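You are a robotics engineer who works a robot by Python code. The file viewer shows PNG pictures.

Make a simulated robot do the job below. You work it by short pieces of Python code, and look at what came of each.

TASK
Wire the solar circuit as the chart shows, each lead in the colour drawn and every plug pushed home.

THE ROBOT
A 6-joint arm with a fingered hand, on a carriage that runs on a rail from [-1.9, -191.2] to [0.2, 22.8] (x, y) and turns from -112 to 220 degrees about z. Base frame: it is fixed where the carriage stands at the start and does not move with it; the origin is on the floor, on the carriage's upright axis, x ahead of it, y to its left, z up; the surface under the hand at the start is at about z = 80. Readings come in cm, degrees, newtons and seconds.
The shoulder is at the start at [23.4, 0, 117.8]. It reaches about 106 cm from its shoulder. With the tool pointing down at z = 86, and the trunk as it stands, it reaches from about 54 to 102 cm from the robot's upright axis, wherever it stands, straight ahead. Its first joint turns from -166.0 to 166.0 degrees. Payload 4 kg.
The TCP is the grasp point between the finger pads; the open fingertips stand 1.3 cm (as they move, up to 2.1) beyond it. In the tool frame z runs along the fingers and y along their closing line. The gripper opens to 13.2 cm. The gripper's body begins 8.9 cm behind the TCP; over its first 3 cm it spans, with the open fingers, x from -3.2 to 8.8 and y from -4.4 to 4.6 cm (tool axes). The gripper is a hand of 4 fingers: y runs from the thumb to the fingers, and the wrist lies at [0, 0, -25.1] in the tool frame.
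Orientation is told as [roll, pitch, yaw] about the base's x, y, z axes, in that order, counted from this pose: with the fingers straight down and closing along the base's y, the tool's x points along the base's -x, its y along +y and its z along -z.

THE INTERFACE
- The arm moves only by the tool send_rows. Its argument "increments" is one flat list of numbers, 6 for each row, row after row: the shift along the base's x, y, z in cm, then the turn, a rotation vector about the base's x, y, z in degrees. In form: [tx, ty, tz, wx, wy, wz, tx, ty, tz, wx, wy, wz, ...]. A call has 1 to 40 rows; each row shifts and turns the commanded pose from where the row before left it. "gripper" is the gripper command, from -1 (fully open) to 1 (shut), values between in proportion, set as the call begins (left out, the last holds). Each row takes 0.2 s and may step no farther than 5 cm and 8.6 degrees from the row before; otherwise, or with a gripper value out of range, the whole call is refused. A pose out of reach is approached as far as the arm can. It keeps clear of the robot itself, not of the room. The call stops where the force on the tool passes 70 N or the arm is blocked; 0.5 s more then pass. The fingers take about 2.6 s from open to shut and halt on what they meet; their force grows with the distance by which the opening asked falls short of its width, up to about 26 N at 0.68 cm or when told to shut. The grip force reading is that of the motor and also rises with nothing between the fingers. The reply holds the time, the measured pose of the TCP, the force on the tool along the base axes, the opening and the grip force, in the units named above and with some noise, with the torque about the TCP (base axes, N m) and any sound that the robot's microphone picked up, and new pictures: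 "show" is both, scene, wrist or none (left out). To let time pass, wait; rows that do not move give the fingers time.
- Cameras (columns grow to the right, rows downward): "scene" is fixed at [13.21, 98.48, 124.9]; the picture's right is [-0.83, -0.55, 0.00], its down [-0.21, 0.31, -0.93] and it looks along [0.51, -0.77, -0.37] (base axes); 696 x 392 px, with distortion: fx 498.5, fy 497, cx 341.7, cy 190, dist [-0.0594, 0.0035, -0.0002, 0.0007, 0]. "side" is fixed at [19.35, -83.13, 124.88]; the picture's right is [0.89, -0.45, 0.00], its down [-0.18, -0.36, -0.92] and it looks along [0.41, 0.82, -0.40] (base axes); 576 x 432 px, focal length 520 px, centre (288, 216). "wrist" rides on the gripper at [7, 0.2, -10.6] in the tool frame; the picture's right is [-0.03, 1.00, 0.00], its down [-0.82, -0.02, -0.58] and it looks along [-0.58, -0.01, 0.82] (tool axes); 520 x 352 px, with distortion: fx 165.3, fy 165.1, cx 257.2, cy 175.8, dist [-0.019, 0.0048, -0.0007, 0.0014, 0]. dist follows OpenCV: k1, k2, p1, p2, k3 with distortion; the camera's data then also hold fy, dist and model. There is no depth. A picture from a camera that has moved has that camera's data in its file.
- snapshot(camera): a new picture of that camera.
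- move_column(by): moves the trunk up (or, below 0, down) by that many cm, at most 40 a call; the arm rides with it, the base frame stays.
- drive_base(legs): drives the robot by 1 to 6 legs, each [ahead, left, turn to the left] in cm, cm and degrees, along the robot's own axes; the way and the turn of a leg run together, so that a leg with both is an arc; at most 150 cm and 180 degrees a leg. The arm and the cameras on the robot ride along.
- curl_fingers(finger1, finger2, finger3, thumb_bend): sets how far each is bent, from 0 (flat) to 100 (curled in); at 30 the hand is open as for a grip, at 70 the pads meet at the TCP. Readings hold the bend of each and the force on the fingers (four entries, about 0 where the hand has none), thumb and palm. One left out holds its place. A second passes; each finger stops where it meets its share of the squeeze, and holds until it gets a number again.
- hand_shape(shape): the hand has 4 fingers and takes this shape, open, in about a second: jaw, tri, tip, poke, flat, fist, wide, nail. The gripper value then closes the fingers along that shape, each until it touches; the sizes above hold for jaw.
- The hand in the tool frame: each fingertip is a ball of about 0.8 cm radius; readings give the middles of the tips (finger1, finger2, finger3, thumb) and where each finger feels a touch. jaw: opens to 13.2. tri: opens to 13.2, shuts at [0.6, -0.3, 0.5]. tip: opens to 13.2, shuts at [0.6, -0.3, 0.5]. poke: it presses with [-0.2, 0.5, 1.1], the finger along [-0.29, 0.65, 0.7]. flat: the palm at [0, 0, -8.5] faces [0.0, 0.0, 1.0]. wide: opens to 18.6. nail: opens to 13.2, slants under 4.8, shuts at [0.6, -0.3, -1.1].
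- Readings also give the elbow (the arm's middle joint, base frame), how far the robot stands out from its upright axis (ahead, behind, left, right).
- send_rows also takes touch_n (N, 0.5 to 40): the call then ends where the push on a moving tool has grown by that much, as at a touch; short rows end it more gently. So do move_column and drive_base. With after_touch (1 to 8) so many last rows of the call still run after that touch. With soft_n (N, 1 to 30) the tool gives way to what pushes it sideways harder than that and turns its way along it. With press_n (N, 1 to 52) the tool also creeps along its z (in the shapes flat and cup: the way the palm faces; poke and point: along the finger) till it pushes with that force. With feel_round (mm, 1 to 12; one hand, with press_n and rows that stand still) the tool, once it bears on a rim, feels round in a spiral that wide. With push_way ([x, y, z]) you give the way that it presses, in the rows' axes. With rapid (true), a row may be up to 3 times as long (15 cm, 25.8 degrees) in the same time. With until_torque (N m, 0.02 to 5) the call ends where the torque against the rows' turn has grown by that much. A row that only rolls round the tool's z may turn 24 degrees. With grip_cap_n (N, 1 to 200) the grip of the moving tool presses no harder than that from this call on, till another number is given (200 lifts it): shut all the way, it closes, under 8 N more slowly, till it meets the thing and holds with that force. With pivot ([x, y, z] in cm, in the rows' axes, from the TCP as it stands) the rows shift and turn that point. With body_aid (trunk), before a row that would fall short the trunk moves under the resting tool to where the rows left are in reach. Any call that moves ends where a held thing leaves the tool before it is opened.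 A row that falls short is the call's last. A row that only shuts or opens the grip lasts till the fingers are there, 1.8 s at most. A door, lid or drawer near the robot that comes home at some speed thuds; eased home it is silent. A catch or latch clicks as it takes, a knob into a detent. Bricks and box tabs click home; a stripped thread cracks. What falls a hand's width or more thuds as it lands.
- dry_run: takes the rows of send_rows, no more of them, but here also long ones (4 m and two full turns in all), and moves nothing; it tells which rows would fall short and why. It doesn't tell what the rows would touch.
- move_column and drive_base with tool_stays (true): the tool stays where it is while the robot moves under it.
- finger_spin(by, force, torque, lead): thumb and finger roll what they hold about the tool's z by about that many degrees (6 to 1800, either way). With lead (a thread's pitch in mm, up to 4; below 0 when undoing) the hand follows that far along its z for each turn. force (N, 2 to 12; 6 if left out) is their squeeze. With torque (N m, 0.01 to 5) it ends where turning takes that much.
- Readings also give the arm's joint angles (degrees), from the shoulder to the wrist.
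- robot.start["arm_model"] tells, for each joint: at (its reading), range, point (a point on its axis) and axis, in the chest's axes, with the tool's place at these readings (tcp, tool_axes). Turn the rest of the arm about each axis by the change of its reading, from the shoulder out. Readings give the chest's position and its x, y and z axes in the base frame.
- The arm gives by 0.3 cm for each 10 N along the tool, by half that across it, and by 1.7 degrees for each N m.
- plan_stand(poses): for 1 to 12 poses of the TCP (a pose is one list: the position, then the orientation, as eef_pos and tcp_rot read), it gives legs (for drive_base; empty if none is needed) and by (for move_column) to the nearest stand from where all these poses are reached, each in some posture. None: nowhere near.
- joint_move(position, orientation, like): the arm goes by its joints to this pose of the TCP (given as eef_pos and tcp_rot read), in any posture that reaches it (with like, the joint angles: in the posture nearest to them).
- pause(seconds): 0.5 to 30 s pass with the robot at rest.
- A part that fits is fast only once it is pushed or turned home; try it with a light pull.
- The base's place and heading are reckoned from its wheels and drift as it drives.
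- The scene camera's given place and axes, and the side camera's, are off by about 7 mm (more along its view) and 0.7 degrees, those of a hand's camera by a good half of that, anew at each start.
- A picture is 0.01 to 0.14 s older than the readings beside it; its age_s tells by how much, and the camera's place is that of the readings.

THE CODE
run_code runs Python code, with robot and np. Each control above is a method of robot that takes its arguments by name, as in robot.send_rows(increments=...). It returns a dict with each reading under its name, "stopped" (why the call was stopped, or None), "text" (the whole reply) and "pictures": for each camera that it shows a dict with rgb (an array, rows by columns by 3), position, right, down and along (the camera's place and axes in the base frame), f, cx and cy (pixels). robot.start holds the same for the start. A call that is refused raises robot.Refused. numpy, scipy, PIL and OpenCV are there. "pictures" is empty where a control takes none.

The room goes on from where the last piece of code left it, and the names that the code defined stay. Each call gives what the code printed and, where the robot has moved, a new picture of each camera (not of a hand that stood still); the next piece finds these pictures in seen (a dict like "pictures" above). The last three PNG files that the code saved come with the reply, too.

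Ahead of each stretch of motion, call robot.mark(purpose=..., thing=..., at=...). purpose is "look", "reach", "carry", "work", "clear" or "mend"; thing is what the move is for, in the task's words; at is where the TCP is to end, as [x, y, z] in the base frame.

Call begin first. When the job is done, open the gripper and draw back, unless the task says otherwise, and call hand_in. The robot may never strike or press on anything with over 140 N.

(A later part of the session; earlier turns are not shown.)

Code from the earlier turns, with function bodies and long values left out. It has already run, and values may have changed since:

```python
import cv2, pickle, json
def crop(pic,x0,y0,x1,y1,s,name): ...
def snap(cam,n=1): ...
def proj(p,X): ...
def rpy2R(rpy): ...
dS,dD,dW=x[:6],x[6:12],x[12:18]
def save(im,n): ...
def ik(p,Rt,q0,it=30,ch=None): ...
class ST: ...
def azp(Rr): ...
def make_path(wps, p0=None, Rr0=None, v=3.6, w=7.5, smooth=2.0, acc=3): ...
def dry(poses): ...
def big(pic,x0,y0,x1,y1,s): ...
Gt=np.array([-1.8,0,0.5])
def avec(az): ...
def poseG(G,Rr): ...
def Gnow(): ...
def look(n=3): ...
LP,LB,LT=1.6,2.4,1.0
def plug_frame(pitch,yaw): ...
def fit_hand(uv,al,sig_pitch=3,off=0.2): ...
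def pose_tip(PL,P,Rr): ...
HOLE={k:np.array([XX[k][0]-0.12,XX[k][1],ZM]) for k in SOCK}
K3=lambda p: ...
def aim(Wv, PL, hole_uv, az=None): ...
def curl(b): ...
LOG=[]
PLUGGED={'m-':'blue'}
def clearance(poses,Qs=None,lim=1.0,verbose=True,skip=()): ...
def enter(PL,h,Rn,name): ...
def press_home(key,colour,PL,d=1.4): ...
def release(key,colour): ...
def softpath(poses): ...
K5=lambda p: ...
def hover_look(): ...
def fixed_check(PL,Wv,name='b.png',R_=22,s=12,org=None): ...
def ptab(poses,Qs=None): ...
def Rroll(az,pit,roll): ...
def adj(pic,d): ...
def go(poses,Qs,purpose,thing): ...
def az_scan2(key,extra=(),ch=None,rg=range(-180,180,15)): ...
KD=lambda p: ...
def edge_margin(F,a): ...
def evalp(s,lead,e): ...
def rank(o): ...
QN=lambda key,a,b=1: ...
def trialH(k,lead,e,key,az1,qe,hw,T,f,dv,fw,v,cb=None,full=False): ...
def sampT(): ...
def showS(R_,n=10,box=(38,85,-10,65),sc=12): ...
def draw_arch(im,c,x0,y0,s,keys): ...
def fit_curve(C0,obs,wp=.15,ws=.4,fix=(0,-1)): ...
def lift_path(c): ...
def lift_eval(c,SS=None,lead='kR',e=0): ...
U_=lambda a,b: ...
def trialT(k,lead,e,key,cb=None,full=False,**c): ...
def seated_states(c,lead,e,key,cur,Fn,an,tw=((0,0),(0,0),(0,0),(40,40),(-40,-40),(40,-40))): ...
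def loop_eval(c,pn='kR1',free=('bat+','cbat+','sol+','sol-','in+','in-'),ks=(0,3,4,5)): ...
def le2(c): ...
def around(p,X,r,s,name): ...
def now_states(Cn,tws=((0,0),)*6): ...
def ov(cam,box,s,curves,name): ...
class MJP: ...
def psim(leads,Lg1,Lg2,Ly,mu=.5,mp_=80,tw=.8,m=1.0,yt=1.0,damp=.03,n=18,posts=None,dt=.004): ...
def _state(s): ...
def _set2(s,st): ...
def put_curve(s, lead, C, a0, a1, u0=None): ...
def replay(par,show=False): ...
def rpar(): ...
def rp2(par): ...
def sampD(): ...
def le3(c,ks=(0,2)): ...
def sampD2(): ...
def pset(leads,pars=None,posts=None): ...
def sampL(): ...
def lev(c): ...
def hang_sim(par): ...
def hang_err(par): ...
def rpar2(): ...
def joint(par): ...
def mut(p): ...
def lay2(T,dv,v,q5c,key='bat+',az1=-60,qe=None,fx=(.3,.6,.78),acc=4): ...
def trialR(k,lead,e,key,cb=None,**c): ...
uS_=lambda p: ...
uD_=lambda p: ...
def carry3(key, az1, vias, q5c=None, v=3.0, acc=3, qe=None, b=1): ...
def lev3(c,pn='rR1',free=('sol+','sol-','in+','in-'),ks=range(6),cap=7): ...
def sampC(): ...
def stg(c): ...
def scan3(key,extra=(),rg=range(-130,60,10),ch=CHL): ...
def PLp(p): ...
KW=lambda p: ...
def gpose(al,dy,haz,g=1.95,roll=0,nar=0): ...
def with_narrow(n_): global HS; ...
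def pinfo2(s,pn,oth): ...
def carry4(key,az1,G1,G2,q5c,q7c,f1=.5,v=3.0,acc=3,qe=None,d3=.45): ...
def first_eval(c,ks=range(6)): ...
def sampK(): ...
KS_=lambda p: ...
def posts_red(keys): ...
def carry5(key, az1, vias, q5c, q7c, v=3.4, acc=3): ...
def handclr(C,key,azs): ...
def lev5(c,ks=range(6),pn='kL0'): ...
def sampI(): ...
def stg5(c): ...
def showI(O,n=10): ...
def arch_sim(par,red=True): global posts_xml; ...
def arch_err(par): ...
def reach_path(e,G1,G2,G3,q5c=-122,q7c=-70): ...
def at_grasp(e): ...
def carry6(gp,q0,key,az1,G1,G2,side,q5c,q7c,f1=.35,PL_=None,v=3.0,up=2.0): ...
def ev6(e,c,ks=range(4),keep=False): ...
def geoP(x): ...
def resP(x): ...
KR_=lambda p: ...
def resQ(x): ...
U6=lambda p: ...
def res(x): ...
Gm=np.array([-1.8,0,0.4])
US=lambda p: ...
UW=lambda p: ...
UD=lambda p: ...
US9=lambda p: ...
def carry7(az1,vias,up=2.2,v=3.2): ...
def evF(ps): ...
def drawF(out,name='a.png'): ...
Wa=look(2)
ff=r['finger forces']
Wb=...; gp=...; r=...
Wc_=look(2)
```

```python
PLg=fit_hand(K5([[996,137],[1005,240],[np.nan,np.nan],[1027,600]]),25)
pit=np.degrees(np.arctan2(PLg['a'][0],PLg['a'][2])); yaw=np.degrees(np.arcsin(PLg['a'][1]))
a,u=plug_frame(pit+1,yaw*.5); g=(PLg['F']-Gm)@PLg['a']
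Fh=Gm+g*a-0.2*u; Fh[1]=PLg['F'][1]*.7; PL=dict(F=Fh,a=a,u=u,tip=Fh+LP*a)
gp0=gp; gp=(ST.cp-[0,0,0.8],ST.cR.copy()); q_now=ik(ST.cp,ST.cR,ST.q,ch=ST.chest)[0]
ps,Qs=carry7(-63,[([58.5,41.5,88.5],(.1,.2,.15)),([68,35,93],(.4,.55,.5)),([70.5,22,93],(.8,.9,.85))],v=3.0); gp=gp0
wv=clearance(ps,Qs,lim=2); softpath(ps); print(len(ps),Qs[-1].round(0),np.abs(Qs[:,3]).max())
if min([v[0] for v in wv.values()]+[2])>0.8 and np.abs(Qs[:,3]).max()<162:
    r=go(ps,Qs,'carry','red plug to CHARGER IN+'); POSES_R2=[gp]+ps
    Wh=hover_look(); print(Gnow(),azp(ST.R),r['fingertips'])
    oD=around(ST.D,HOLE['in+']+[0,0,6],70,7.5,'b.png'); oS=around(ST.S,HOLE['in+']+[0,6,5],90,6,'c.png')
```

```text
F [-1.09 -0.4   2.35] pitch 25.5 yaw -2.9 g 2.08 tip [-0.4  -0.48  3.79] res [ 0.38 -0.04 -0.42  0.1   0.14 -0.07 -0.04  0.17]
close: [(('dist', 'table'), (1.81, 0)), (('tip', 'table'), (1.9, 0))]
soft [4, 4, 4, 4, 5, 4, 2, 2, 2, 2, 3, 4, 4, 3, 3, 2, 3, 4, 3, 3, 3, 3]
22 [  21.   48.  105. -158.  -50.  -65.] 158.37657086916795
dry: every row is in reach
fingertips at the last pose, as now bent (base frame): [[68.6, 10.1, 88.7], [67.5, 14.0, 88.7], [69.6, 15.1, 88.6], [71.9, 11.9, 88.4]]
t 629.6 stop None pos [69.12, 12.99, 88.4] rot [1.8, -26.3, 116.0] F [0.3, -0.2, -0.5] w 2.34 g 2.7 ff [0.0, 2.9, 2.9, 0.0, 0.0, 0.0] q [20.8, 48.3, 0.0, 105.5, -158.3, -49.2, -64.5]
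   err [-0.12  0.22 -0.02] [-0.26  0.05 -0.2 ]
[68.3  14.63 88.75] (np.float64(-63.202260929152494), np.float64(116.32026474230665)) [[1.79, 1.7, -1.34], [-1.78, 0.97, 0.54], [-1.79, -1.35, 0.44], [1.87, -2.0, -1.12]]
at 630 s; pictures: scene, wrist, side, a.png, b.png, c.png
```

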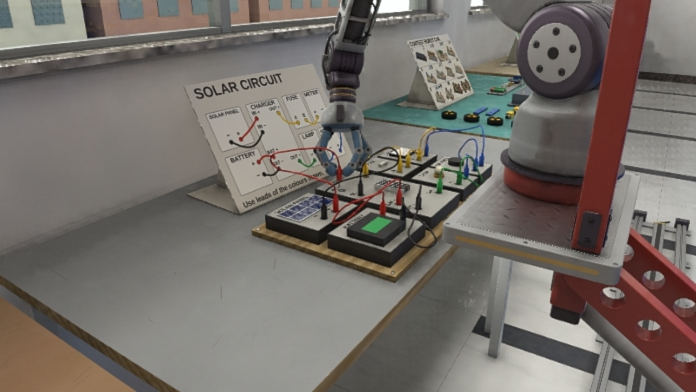

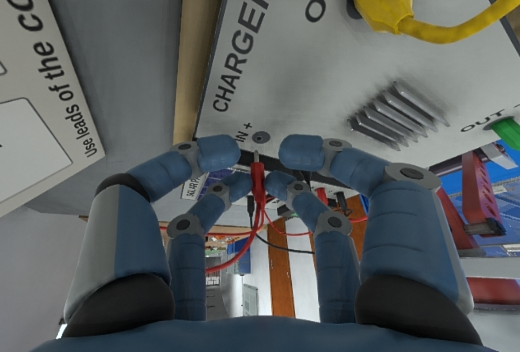

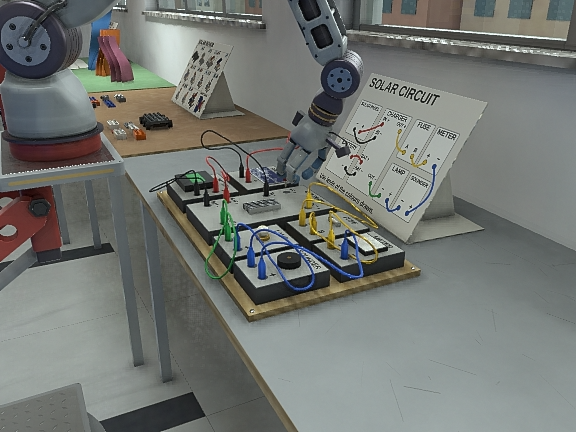

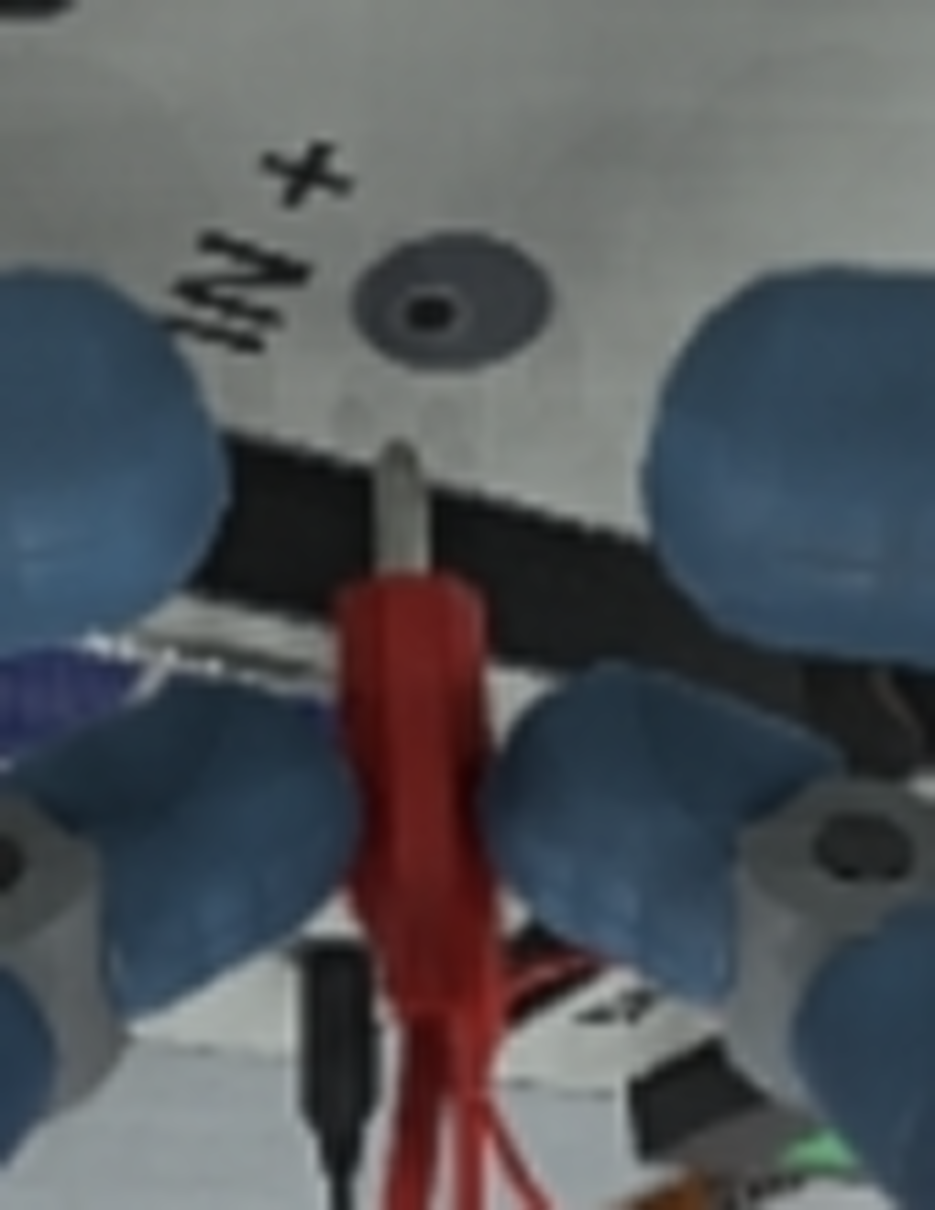

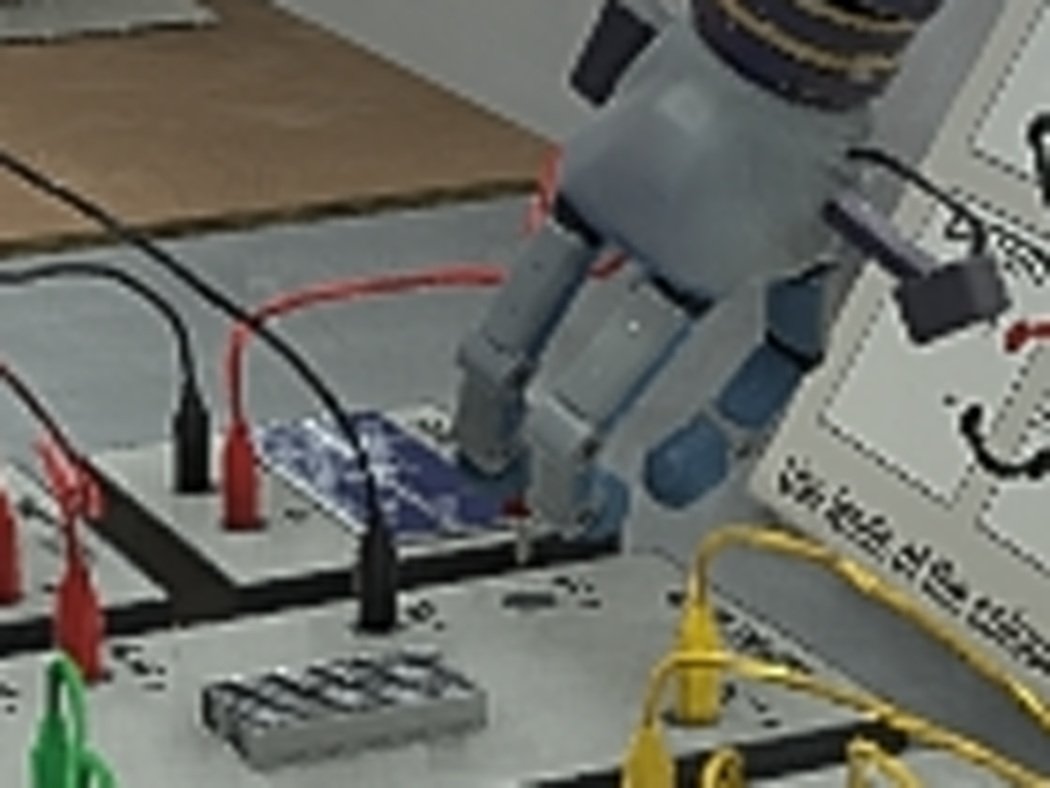

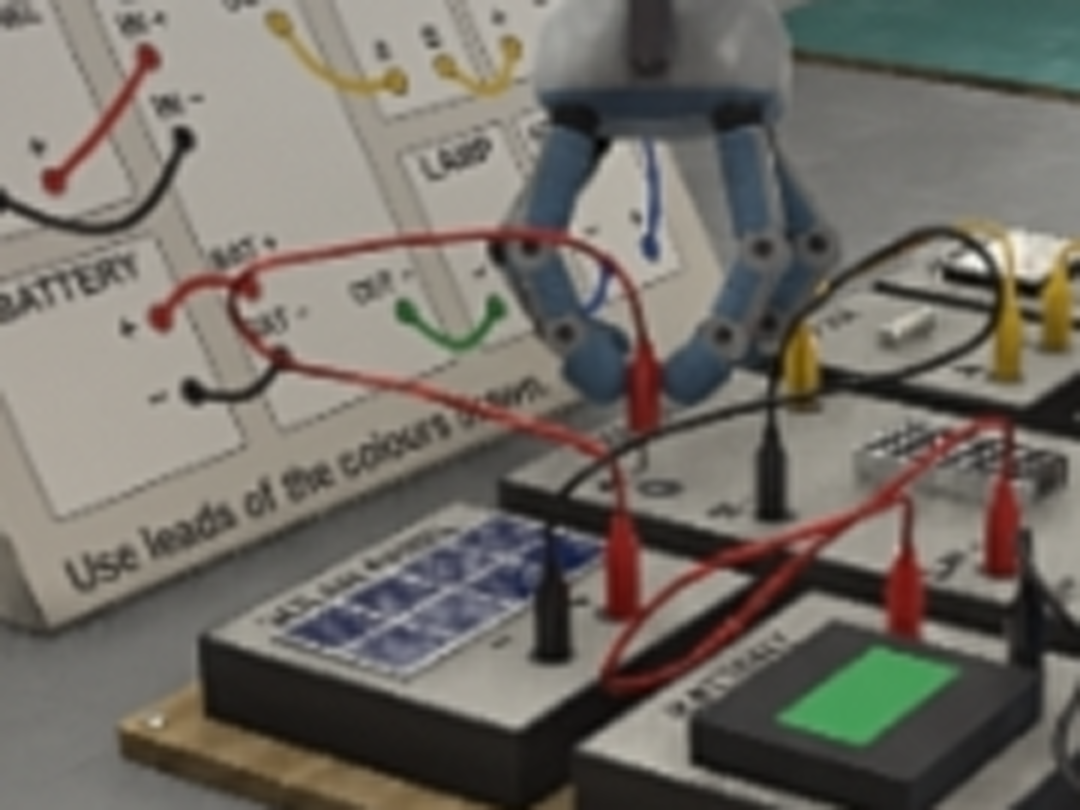

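```python
PL=fit_hand(K3([[399,440],[408,572],[np.nan,np.nan],[427,1012]]),26); fixed_check(PL,Wh)
h,Rn=aim(Wh,PL,K3([[429,314]])); print(azp(Rn))
pe=pose_tip(PL,h-[0,0,1.3],Rn); clearance([pe],lim=2); print(ik(*pe,ST.q,ch=ST.chest)[0])
```

```text
F [-1.09 -0.37  2.32] pitch 26.2 yaw -2.0 g 2.05 tip [-0.38 -0.42  3.76] res [ 0.48  0.41 -0.54 -0.58  0.19  0.3   0.14  0.06]
hole [68.58 14.19 84.21] tip [68.63 14.7  85.2 ] d [-0.06 -0.51 -0.99] axis [ 0.  0. -1.] zoff -0.05
(np.float64(-63.00019750525834), np.float64(116.52046433294935))
close: [(('idle', 'box3'), (1.28, 0)), (('tip', 'box3'), (1.53, 0)), (('dist', 'box3'), (1.54, 0)), (('dist', 'plug in-'), (1.82, 0))]
[  21.22   51.11  104.12 -158.24  -48.32  -65.73]
at 630 s; pictures: b.png
```

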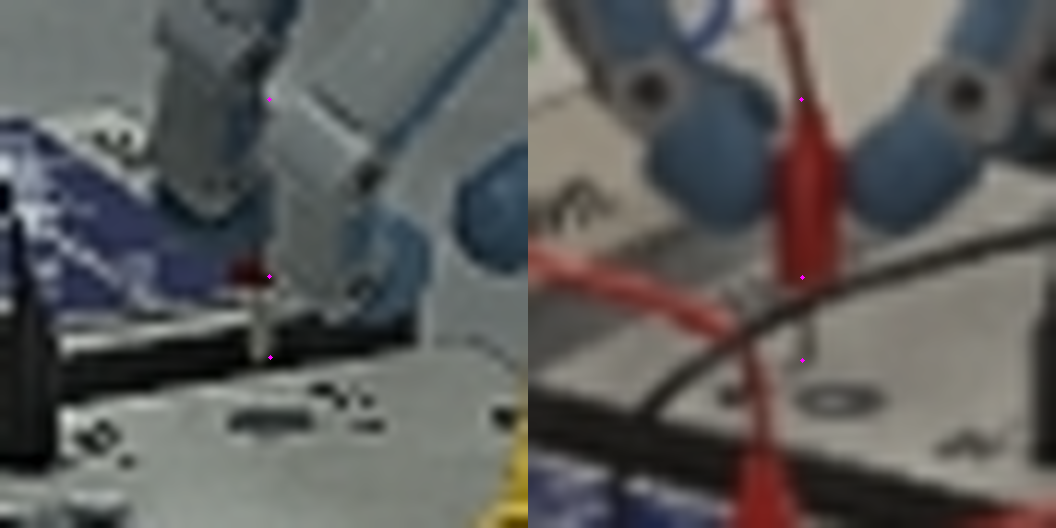

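```python
ok=enter(PL,h,Rn,'red plug into CHARGER IN+'); print(ok)
if ok:
    heard,r=press_home('CHARGER IN+','red',PL,d=1.45); print('HEARD',heard)
else:
    crop(look(),220,110,305,220,11,'a.png')
```

```text
t 631.2 stop None pos [69.18, 12.19, 86.89] rot [2.1, -26.4, 115.8] F [0.4, -0.8, 2.7] w 2.34 g 3.3 ff [0.0, 3.3, 3.4, 0.1, 0.0, 0.0] q [21.4, 50.2, 0.0, 104.5, -158.4, -48.8, -65.1]
   err [-0.02 -0.08  0.01] [-0.14  0.07 -0.26]
depth 0.54
t 632.3 stop None pos [69.21, 12.33, 86.08] rot [2.1, -26.4, 115.8] F [1.3, -1.2, 3.0] w 2.34 g 2.7 ff [0.0, 3.0, 3.1, 0.1, 0.2, 0.0] q [21.4, 51.1, 0.0, 104.2, -158.2, -48.2, -65.4]
   err [ 0.01  0.06 -0.05] [-0.14  0.07 -0.26]
   mean [-0.36, -0.34, 2.52] tip [68.59 14.27 82.87] [None, [-2.0, 0.44, 0.55], [-1.82, -0.79, 0.52], None] [[-1.78, 0.97, 0.54], [-1.78, -1.4, 0.34]] [] []
depth 1.35 [0.0, 3.0, 3.1, 0.1, 0.2, 0.0]
True
curl 64.5 bend [70.0, 64.0, 64.0, 52.0] ff [0.0, 0.0, 0.0, 0.1, 0.0, 0.1] F [0.15, -0.22, 0.8] [[1.79, 1.7, -1.34], [-1.83, 1.82, 0.6], [-1.71, -1.98, 0.49], [1.87, -2.0, -1.12]] None None
t 634.4 stop None pos [69.33, 12.64, 87.48] rot [0.3, -21.8, 116.5] F [-0.1, 0.5, -0.8] w 2.31 g 0.1 ff [0.0, 0.0, 0.0, 0.0, 0.0, 0.1] q [20.3, 47.3, 0.0, 108.2, -158.3, -43.0, -64.8]
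   err [-0.08  0.06 -0.19] [-0.3   0.16 -0.39]
curl 71 bend [70.0, 69.0, 69.0, 96.0] ff [0.0, 8.7, 7.9, 0.1, 0.0, 0.0] F [0.13, -0.28, 0.77] [[1.79, 1.7, -1.34], [-1.76, 0.92, 0.59], [-1.8, -1.03, 0.59], [1.87, -2.0, -1.12]] [None, [-1.68, 0.42, 0.71], [-1.82, -0.54, 0.71], None] None
   HEARD snap
t 637.4 stop None pos [69.46, 12.65, 86.6] rot [0.4, -22.4, 116.6] F [0.8, -0.9, 16.6] w 2.31 g 10.9 ff [0.0, 11.0, 11.4, 0.0, 0.1, 0.0] q [20.4, 48.6, 0.0, 107.5, -157.8, -42.9, -65.5]
   err [0.05 0.07 0.38] [ 0.19  0.51 -0.25]
   mean [-0.12, -0.78, 15.34] tip [69.02 14.42 83.27] [None, [-1.8, 0.66, 0.71], [-1.78, -0.47, 0.71], None] [[-1.79, 1.21, 0.63], [-1.79, -0.94, 0.62]] ['heard'] []
HEARD ['snap']
at 637 s; pictures: scene, wrist, side, a.png
```

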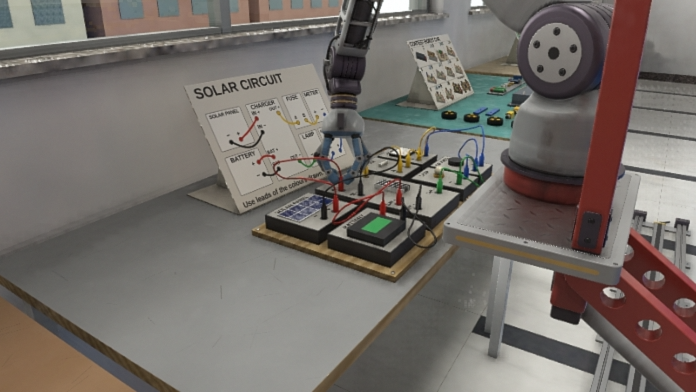

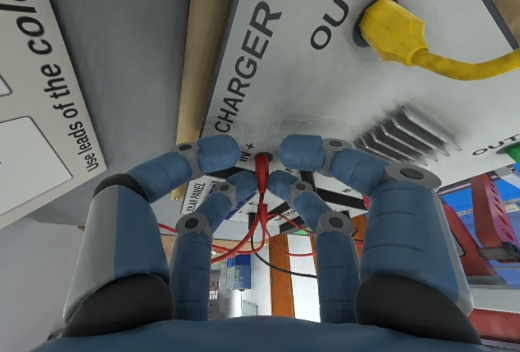

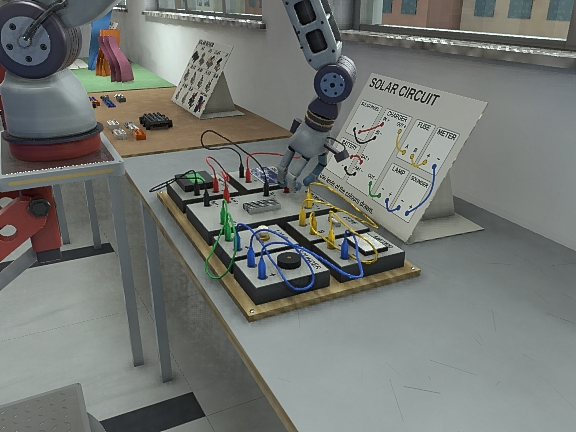

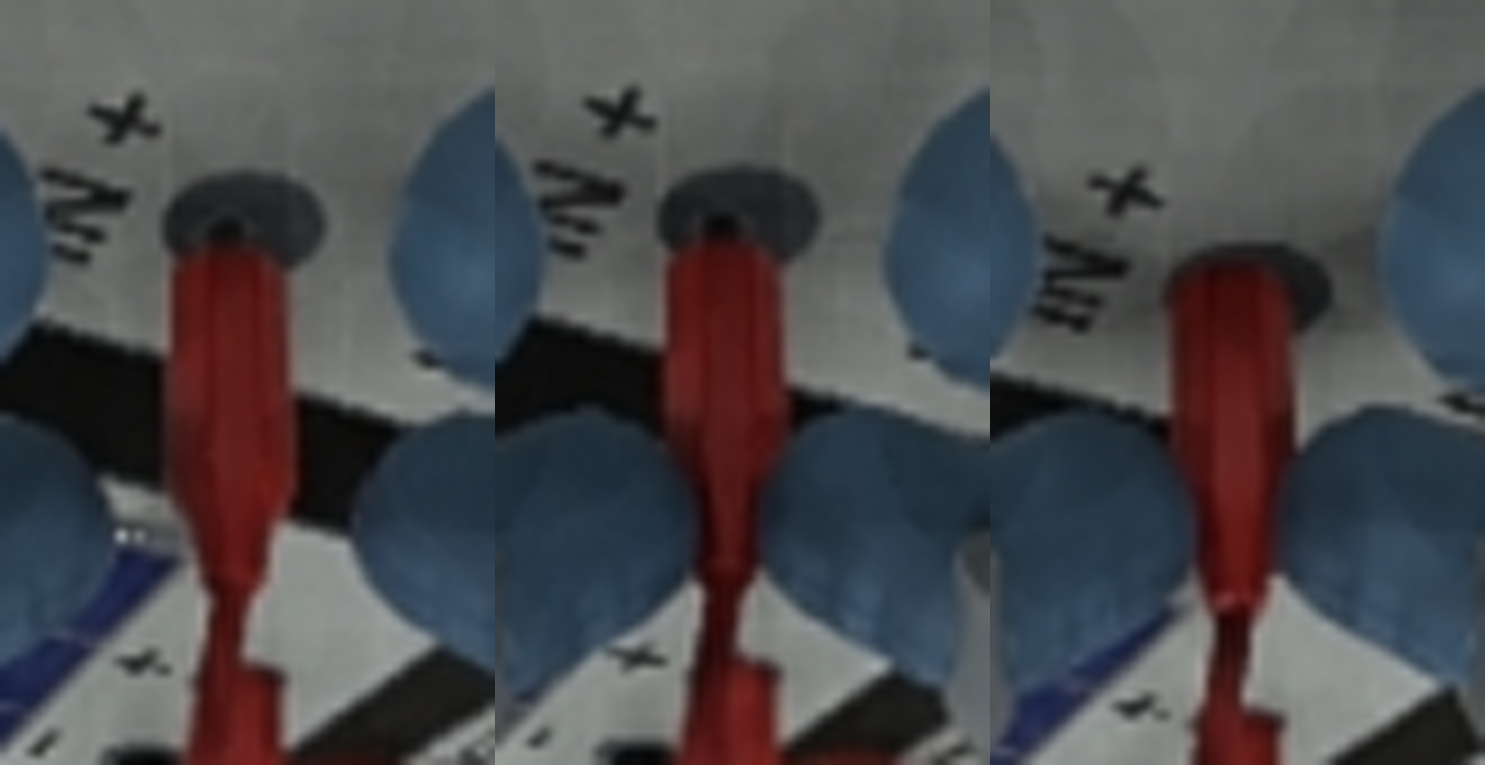

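```python
Wv=release('in+','red')
p0,R0=ST.cp.copy(),ST.cR.copy(); a_=avec(azp(R0)[0]); G0=p0+R0@Gt
Rend=Rroll(-75,95,0)
ps1=make_path([(p0+a_*1.5+[0,0,3.2],R0),(p0+a_*3.0+[0,0,8],R0),poseG([69,7,103],Rroll(-68,106,0)),poseG([67,5,112],Rend)],v=3.3,w=6,acc=3)
q=ST.q.copy(); Qs=[q]
for p in ps1: q=ik(*p,q,ch=ST.chest)[0]; Qs.append(q)
Qs=np.array(Qs); ptab(ps1,Qs); clearance(ps1,Qs,lim=3); softpath(ps1); dry(ps1)
ST.S=adj(snap('scene',3),dS); around(ST.S,HOLE['in+']+[0,6,5],70,7.5,'c.png')
```

```text
t 638.3 stop None pos [69.4, 12.67, 87.2] rot [0.4, -21.8, 116.6] F [-0.8, -0.6, -0.7] w 2.31 g 2.9 ff [0.0, 4.0, 2.5, 0.0, 0.0, 0.1] q [20.2, 47.8, 0.0, 108.1, -158.2, -42.7, -64.9]
   err [-0.01  0.09 -0.12] [-0.35  0.24 -0.25]
curl 64 bend [70.0, 64.0, 64.0, 51.0] ff [0.1, 0.1, 0.0, 0.0, 0.0, 0.0] F [-0.49, -0.37, -0.35] [[1.79, 1.7, -1.34], [-1.81, 1.82, 0.52], [-1.78, -1.79, 0.5], [1.87, -2.0, -1.12]] None None
0 [68.76 13.86 88.45] [-63. 112.] roll 0 [  20.   47.  108. -159.  -44.  -65.]
1 [69.12 13.14 90.31] [-63. 112.] roll 0 [  21.   45.  107. -160.  -47.  -64.]
2 [69.56 12.2  93.16] [-63. 112.] roll 0 [  22.   43.  106. -161.  -50.  -63.]
3 [69.74 11.14 95.94] [-64. 111.] roll 0 [  23.   40.  105. -163.  -53.  -62.]
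4 [69.55  9.73 98.53] [-65. 110.] roll 0 [  24.   37.  105. -164.  -54.  -60.]
5 [ 69.23   8.23 101.06] [-67. 108.] roll 0 [  25.   33.  106. -166.  -55.  -58.]
6 [ 68.81   7.02 103.68] [-69. 105.] roll 0 [  26.   30.  106. -168.  -56.  -55.]
7 [ 68.23   6.26 106.42] [-71. 102.] roll 0 [  26.   26.  108. -170.  -56.  -51.]
8 [ 67.62   5.63 109.21] [-73.  98.] roll 0 [  26.   22.  109. -173.  -56.  -47.]
9 [ 67.21   5.21 111.07] [-74.  96.] roll 0 [  26.   19.  109. -175.  -56.  -45.]
10 [ 67.   5. 112.] [-75.  95.] roll -0 [  26.   18.  109. -175.  -56.  -43.]
close: [(('tip', 'plug in+'), (0.77, 0)), (('dist', 'plug in+'), (1.09, 0)), (('dist', 'plug in-'), (2.4, 0)), (('tip', 'plug in-'), (2.71, 0)), (('mid', 'plug in+'), (2.92, 0))]
soft [3, 4, 5, 7, 9, 11, 14, 16, 18, 19, 19]
dry: would fall short: row 7, 9 (row 7: joint 4 at its end (1 is at the shoulder); short by 3.2 cm and 4.0 degrees; another posture of the arm reaches the last pose; with body_aid the robot looks for a place from which the rows are in reach)
fingertips at the last pose, as now bent (base frame): [[66.1, 1.0, 113.4], [65.2, 4.6, 111.9], [68.7, 5.6, 111.9], [69.8, 2.0, 113.2]]
at 640 s; pictures: scene, wrist, side, a.png, c.png
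```

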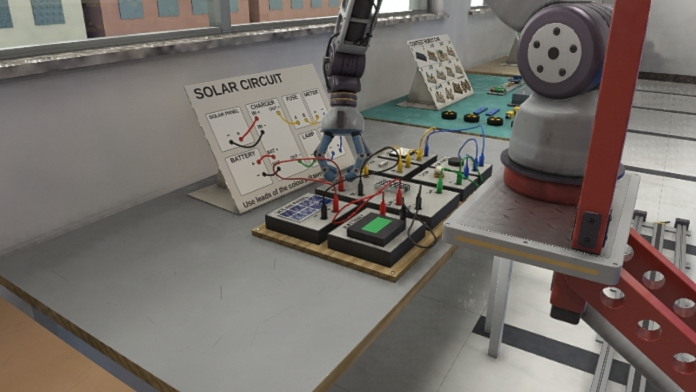

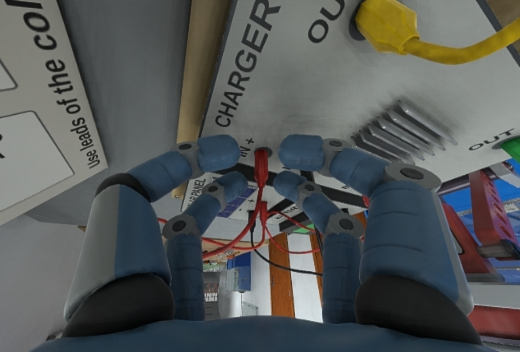

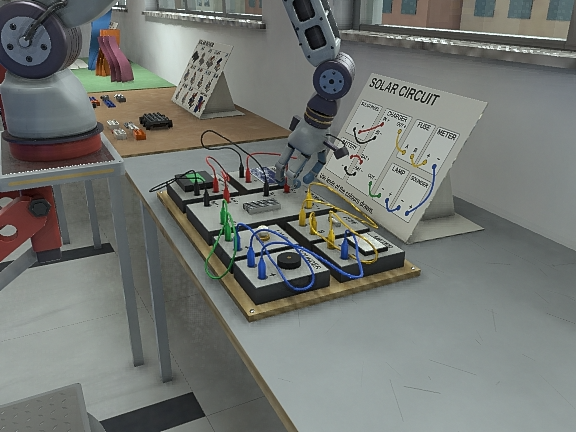

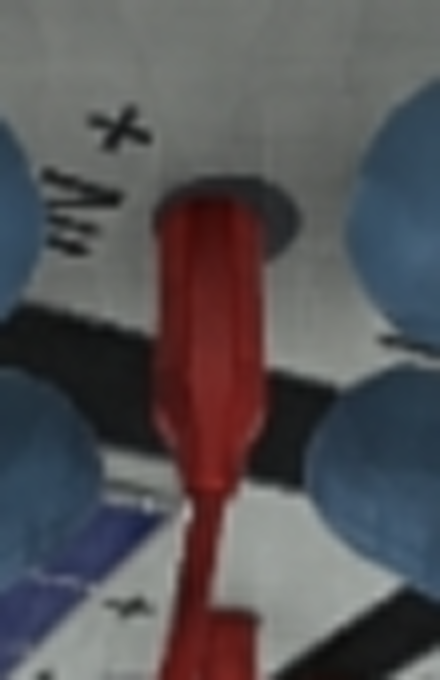

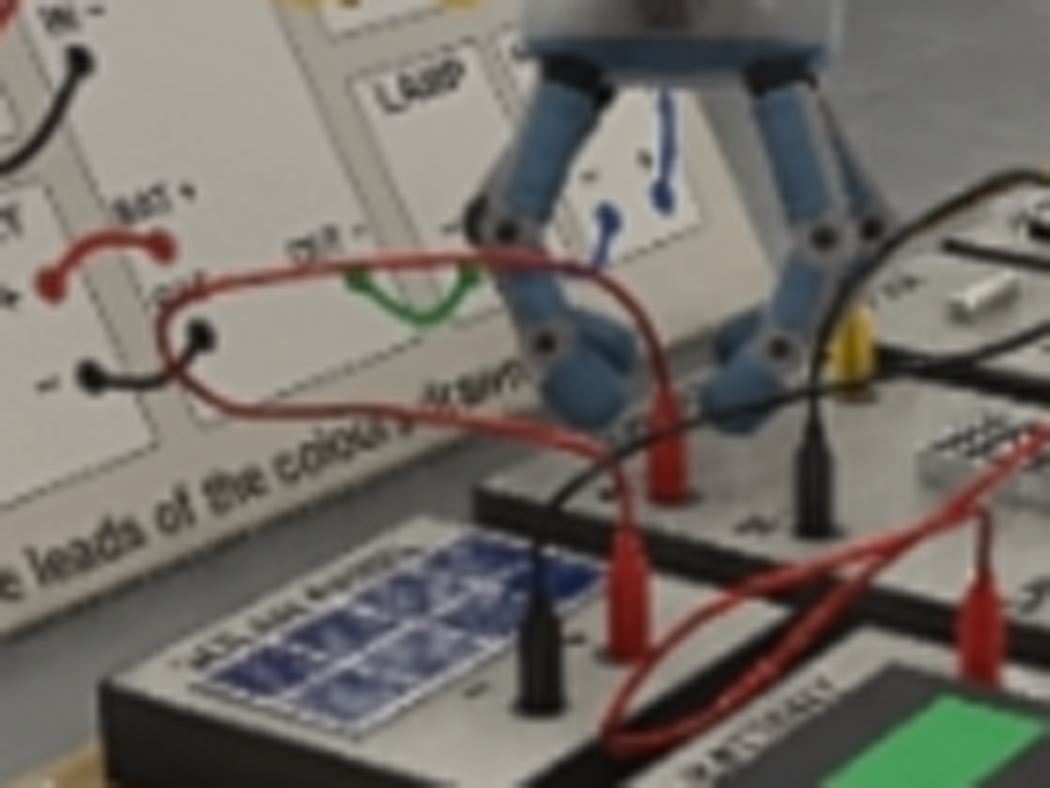

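```python
ps1=make_path([(p0+a_*1.5+[0,0,3.2],R0),poseG([69.8,11.2,95],Rroll(-70,112,0)),poseG([68.5,7.5,103],Rroll(-88,112,0)),poseG([67,5,110],Rroll(-100,110,0))],v=3.3,w=6,acc=3)
q=ST.q.copy(); Qs=[q]
for p in ps1: q=ik(*p,q,ch=ST.chest)[0]; Qs.append(q)
Qs=np.array(Qs); ptab(ps1,Qs); clearance(ps1,Qs,lim=3); softpath(ps1); dry(ps1)
ST.D=adj(snap('side',6),dD); ST.S=adj(snap('scene',6),dS)
crop(ST.D,140,120,410,320,5,'a.png'); crop(ST.S,255,115,505,275,5.5,'b.png'); print(PLUGGED)
```

```text
0 [68.76 13.83 88.5 ] [-63. 112.] roll 0 [  20.   47.  108. -159.  -44.  -65.]
1 [69.14 13.02 90.46] [-64. 112.] roll -0 [  21.   45.  107. -160.  -47.  -64.]
2 [69.53 11.84 93.39] [-68. 112.] roll 0 [  23.   42.  107. -160.  -49.  -61.]
3 [69.53 10.65 96.18] [-73. 112.] roll 0 [  25.   39.  107. -159.  -51.  -58.]
4 [69.17  9.46 98.82] [-79. 112.] roll 0 [  27.   35.  108. -158.  -53.  -54.]
5 [ 68.74   8.26 101.44] [-84. 112.] roll 0 [  29.   32.  109. -158.  -54.  -50.]
6 [ 68.23   7.11 104.18] [-90. 112.] roll 0 [  31.   29.  110. -157.  -55.  -46.]
7 [ 67.63   6.05 107.08] [-95. 111.] roll 0 [  32.   25.  110. -158.  -57.  -42.]
8 [ 67.21   5.35 109.03] [-98. 110.] roll 0 [  33.   23.  110. -158.  -58.  -38.]
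9 [ 67.   5. 110.] [-100.  110.] roll 0 [  34.   21.  110. -158.  -58.  -37.]
close: [(('tip', 'plug in+'), (0.8, 0)), (('dist', 'plug in+'), (1.12, 0)), (('dist', 'plug in-'), (2.43, 0)), (('tip', 'plug in-'), (2.74, 0)), (('mid', 'plug in+'), (2.96, 0))]
soft [3, 4, 5, 7, 9, 11, 14, 16, 17, 18]
dry: every row is in reach
fingertips at the last pose, as now bent (base frame): [[64.5, 1.5, 110.3], [65.2, 5.4, 109.9], [68.7, 4.8, 109.9], [68.2, 0.9, 110.1]]
{'m-': 'blue', 'snd+': 'blue', 'fB': 'yellow', 'm+': 'yellow', 'snd-': 'blue', 'out-': 'green', 'lamp-': 'green', 'fA': 'yellow', 'out+': 'yellow', 'bat-': 'black', 'cbat-': 'black', 'bat+': 'red', 'cbat+': 'red', 'sol-': 'black', 'in-': 'black', 'sol+': 'red', 'in+': 'red'}
at 640 s; pictures: scene, wrist, side, a.png, b.png
```

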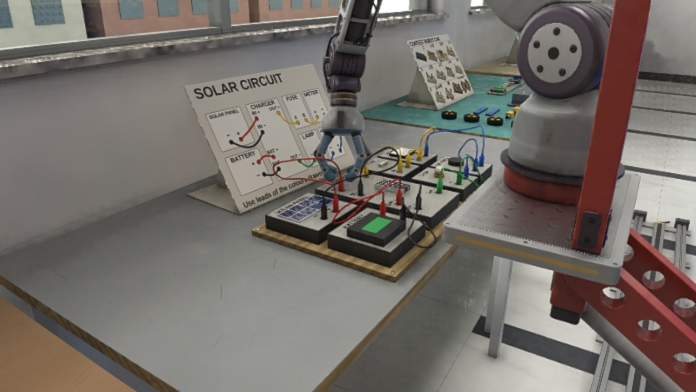

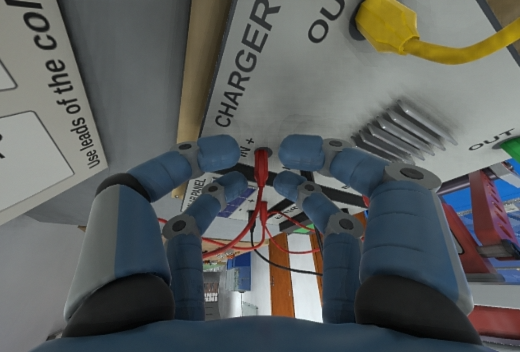

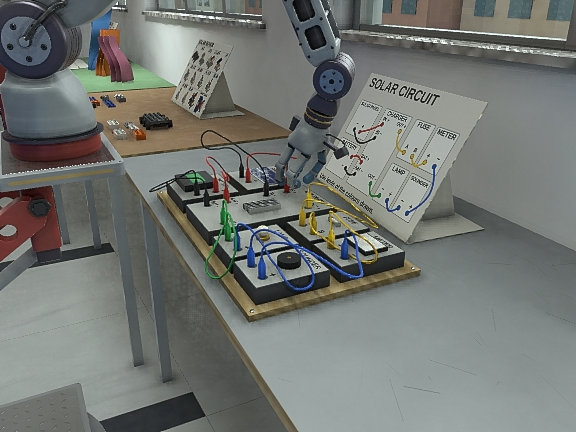

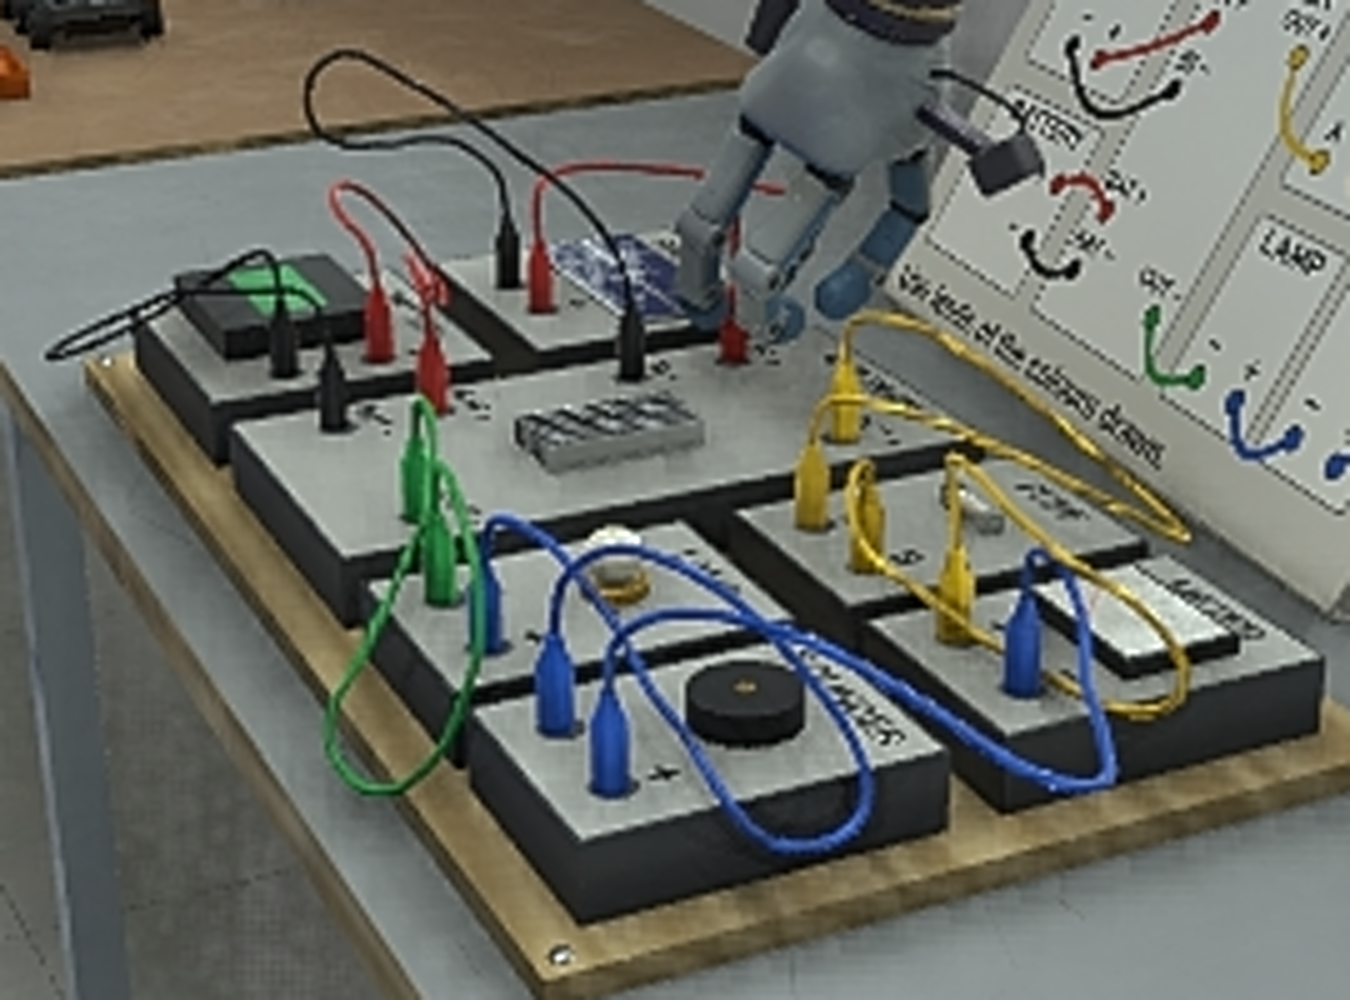

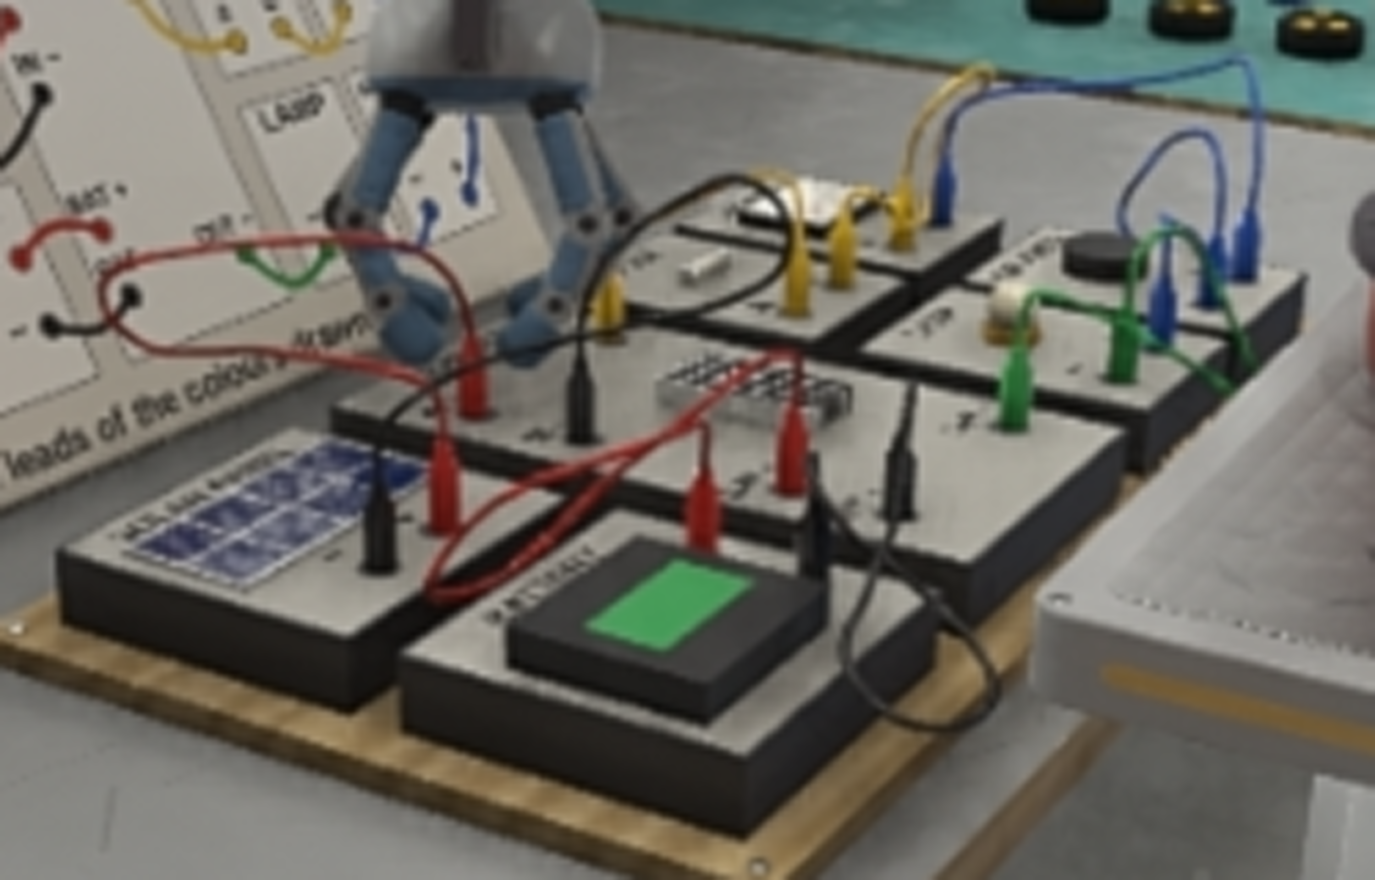

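```python
for l in LOG:
    if 'heard' in l:
        R_=rpy2R(l['tcp_rot']); G_=np.array(l['eef_pos'])+R_@Gt
        k=min(HOLE,key=lambda k:np.linalg.norm(HOLE[k][:2]-G_[:2])); print(l['time'],l['heard'],k,round(float(np.linalg.norm(HOLE[k][:2]-G_[:2])),1),round(G_[2],1))
print(list(HOLE))
tiles=[]
for k,h_ in HOLE.items():
    row=[]
    for c in (ST.D,ST.S):
        uv=proj(c,np.array([h_,h_+[0,0,3.4]])); u0,v0=int(uv[0][0]-9),int(uv[0][1]-22); im=big(c,u0,v0,u0+18,v0+29,7).copy()
        for w in (uv-[u0,v0]+.5)*7-.5: cv2.line(im,(0,int(w[1])),(14,int(w[1])),(255,0,255),1)
        cv2.putText(im,k,(2,14),0,.5,(255,255,0),1); row.append(im)
    tiles.append(np.hstack(row))
while len(tiles)%6: tiles.append(np.zeros_like(tiles[0]))
save(np.vstack([np.hstack(tiles[i:i+6]) for i in range(0,len(tiles),6)]),'a.png')
```

```text
72.1 snap snd+ 3.2 86.6
97.1 snap fA 1.4 86.7
122.7 snap m+ 3.0 86.8
173.0 snap lamp- 1.2 86.7
224.4 snap snd- 3.1 86.6
271.2 snap out- 3.3 86.5
301.5 snap lamp- 3.2 86.6
336.6 snap fA 3.1 86.8
366.2 snap out+ 3.2 86.1
404.1 snap bat- 3.2 86.6
432.0 snap cbat- 3.3 86.5
471.0 snap bat+ 3.2 86.6
492.5 snap cbat+ 3.3 86.7
530.4 snap sol+ 1.4 86.3
554.6 snap in- 3.2 86.5
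606.4 snap sol+ 3.6 86.5
637.4 snap in+ 3.5 86.5
['sol-', 'sol+', 'in+', 'in-', 'out+', 'cbat+', 'cbat-', 'out-', 'lamp-', 'lamp+', 'snd-', 'snd+', 'fA', 'fB', 'm+', 'm-', 'bat+', 'bat-']
at 640 s; pictures: a.png
```

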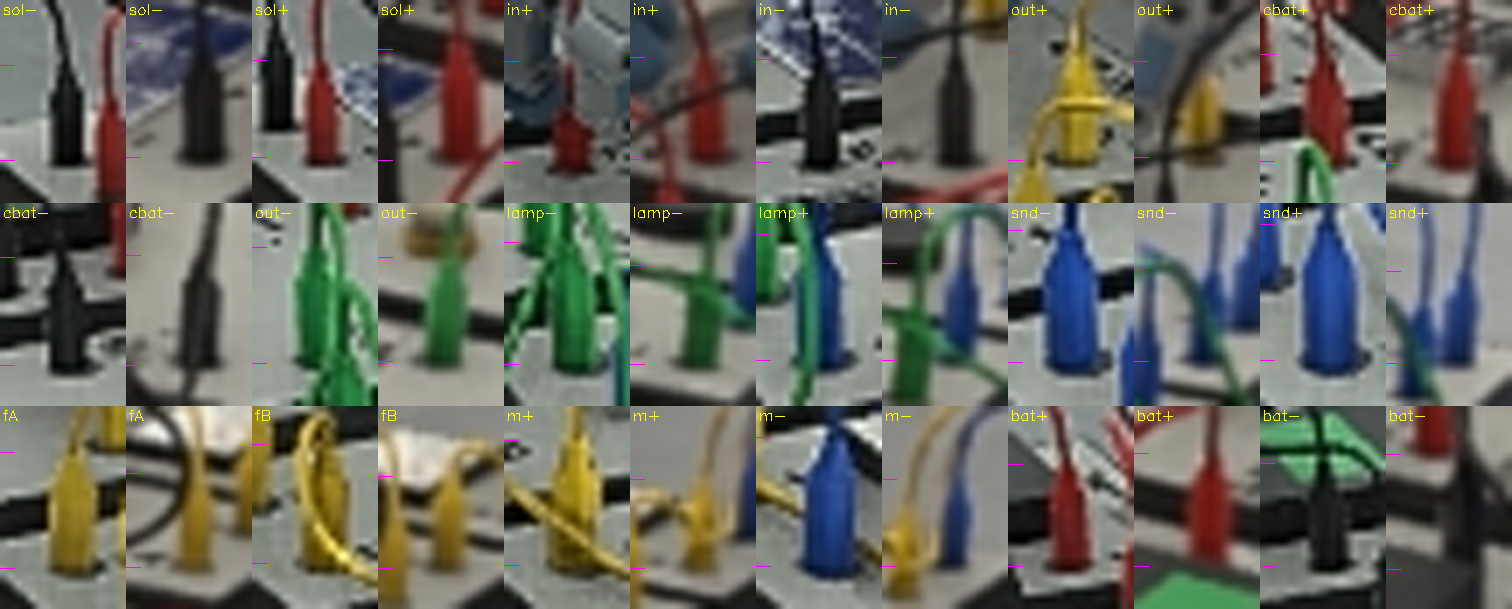

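```python
for l in LOG:
    if l.get('time',0)<62: 
        tx=l.get('text',''); ex=[s_ for s_ in tx.split('\n') if 'snap' in s_ or 'heard' in s_ or 'click' in s_]
        print(l.get('time'),l.get('eef_pos'),l.get('contact_force'),l.get('finger forces'),l.get('heard'),ex,str(l.get('stopped'))[:40])
print(len(LOG))
ims=[]
for k in ('m-','snd+','snd-','fA','m+'):
    uv=proj(ST.D,np.array([HOLE[k],HOLE[k]+[0,0,2.4],HOLE[k]+[0,0,3.4]])); u0,v0=int(uv[0][0]-9),int(uv[0][1]-26); im=big(ST.D,u0,v0,u0+18,v0+33,16).copy()
    for w in (uv-[u0,v0]+.5)*16-.5: cv2.line(im,(0,int(w[1])),(50,int(w[1])),(255,0,255),2)
    cv2.putText(im,k,(2,24),0,.9,(255,255,0),2); ims.append(im)
save(np.hstack(ims),'a.png')
```

```text
46.8 [63.26, -16.63, 86.99] [1.3, -0.7, -0.9] [0.0, 6.1, 4.1, 0.0, 0.1, 0.0] None [] None
47.8 [63.21, -16.61, 87.02] [0.0, -0.5, 0.0] [0.0, 0.0, 0.0, 0.0, 0.0, 0.0] None [] None
52.3 [55.15, -26.19, 85.61] [-0.6, 0.5, -0.7] [0.0, 0.0, 0.1, 0.0, 0.0, 0.0] None [] None
53.4 [53.2, -25.04, 83.39] [0.2, -0.4, 2.6] [0.0, 2.8, 0.1, 0.0, 0.0, 0.0] None [] None
54.4 [53.22, -25.08, 83.36] [-0.5, -0.5, 1.6] [0.1, 2.0, 0.0, 0.1, 0.0, 0.0] None [] stopped in row 3: the force on the tool 
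55.6 [53.35, -26.07, 82.96] [1.0, 0.4, -0.4] [0.1, 0.0, 0.0, 0.0, 0.1, 0.0] None [] None
56.9 [53.41, -26.24, 82.69] [-0.1, -0.4, -0.2] [0.0, 0.3, 0.1, 0.0, 0.0, 0.0] None [] stopped in row 4: the force on the tool 
58.0 [52.78, -25.96, 82.6] [1.0, -1.4, 6.2] [0.0, 4.9, 0.9, 0.1, 0.0, 0.1] None [] None
59.2 [52.73, -25.92, 82.7] [0.5, 1.0, 5.2] [0.0, 8.8, 4.3, 0.0, 0.0, 0.0] None [] None
281
at 640 s; pictures: a.png
```

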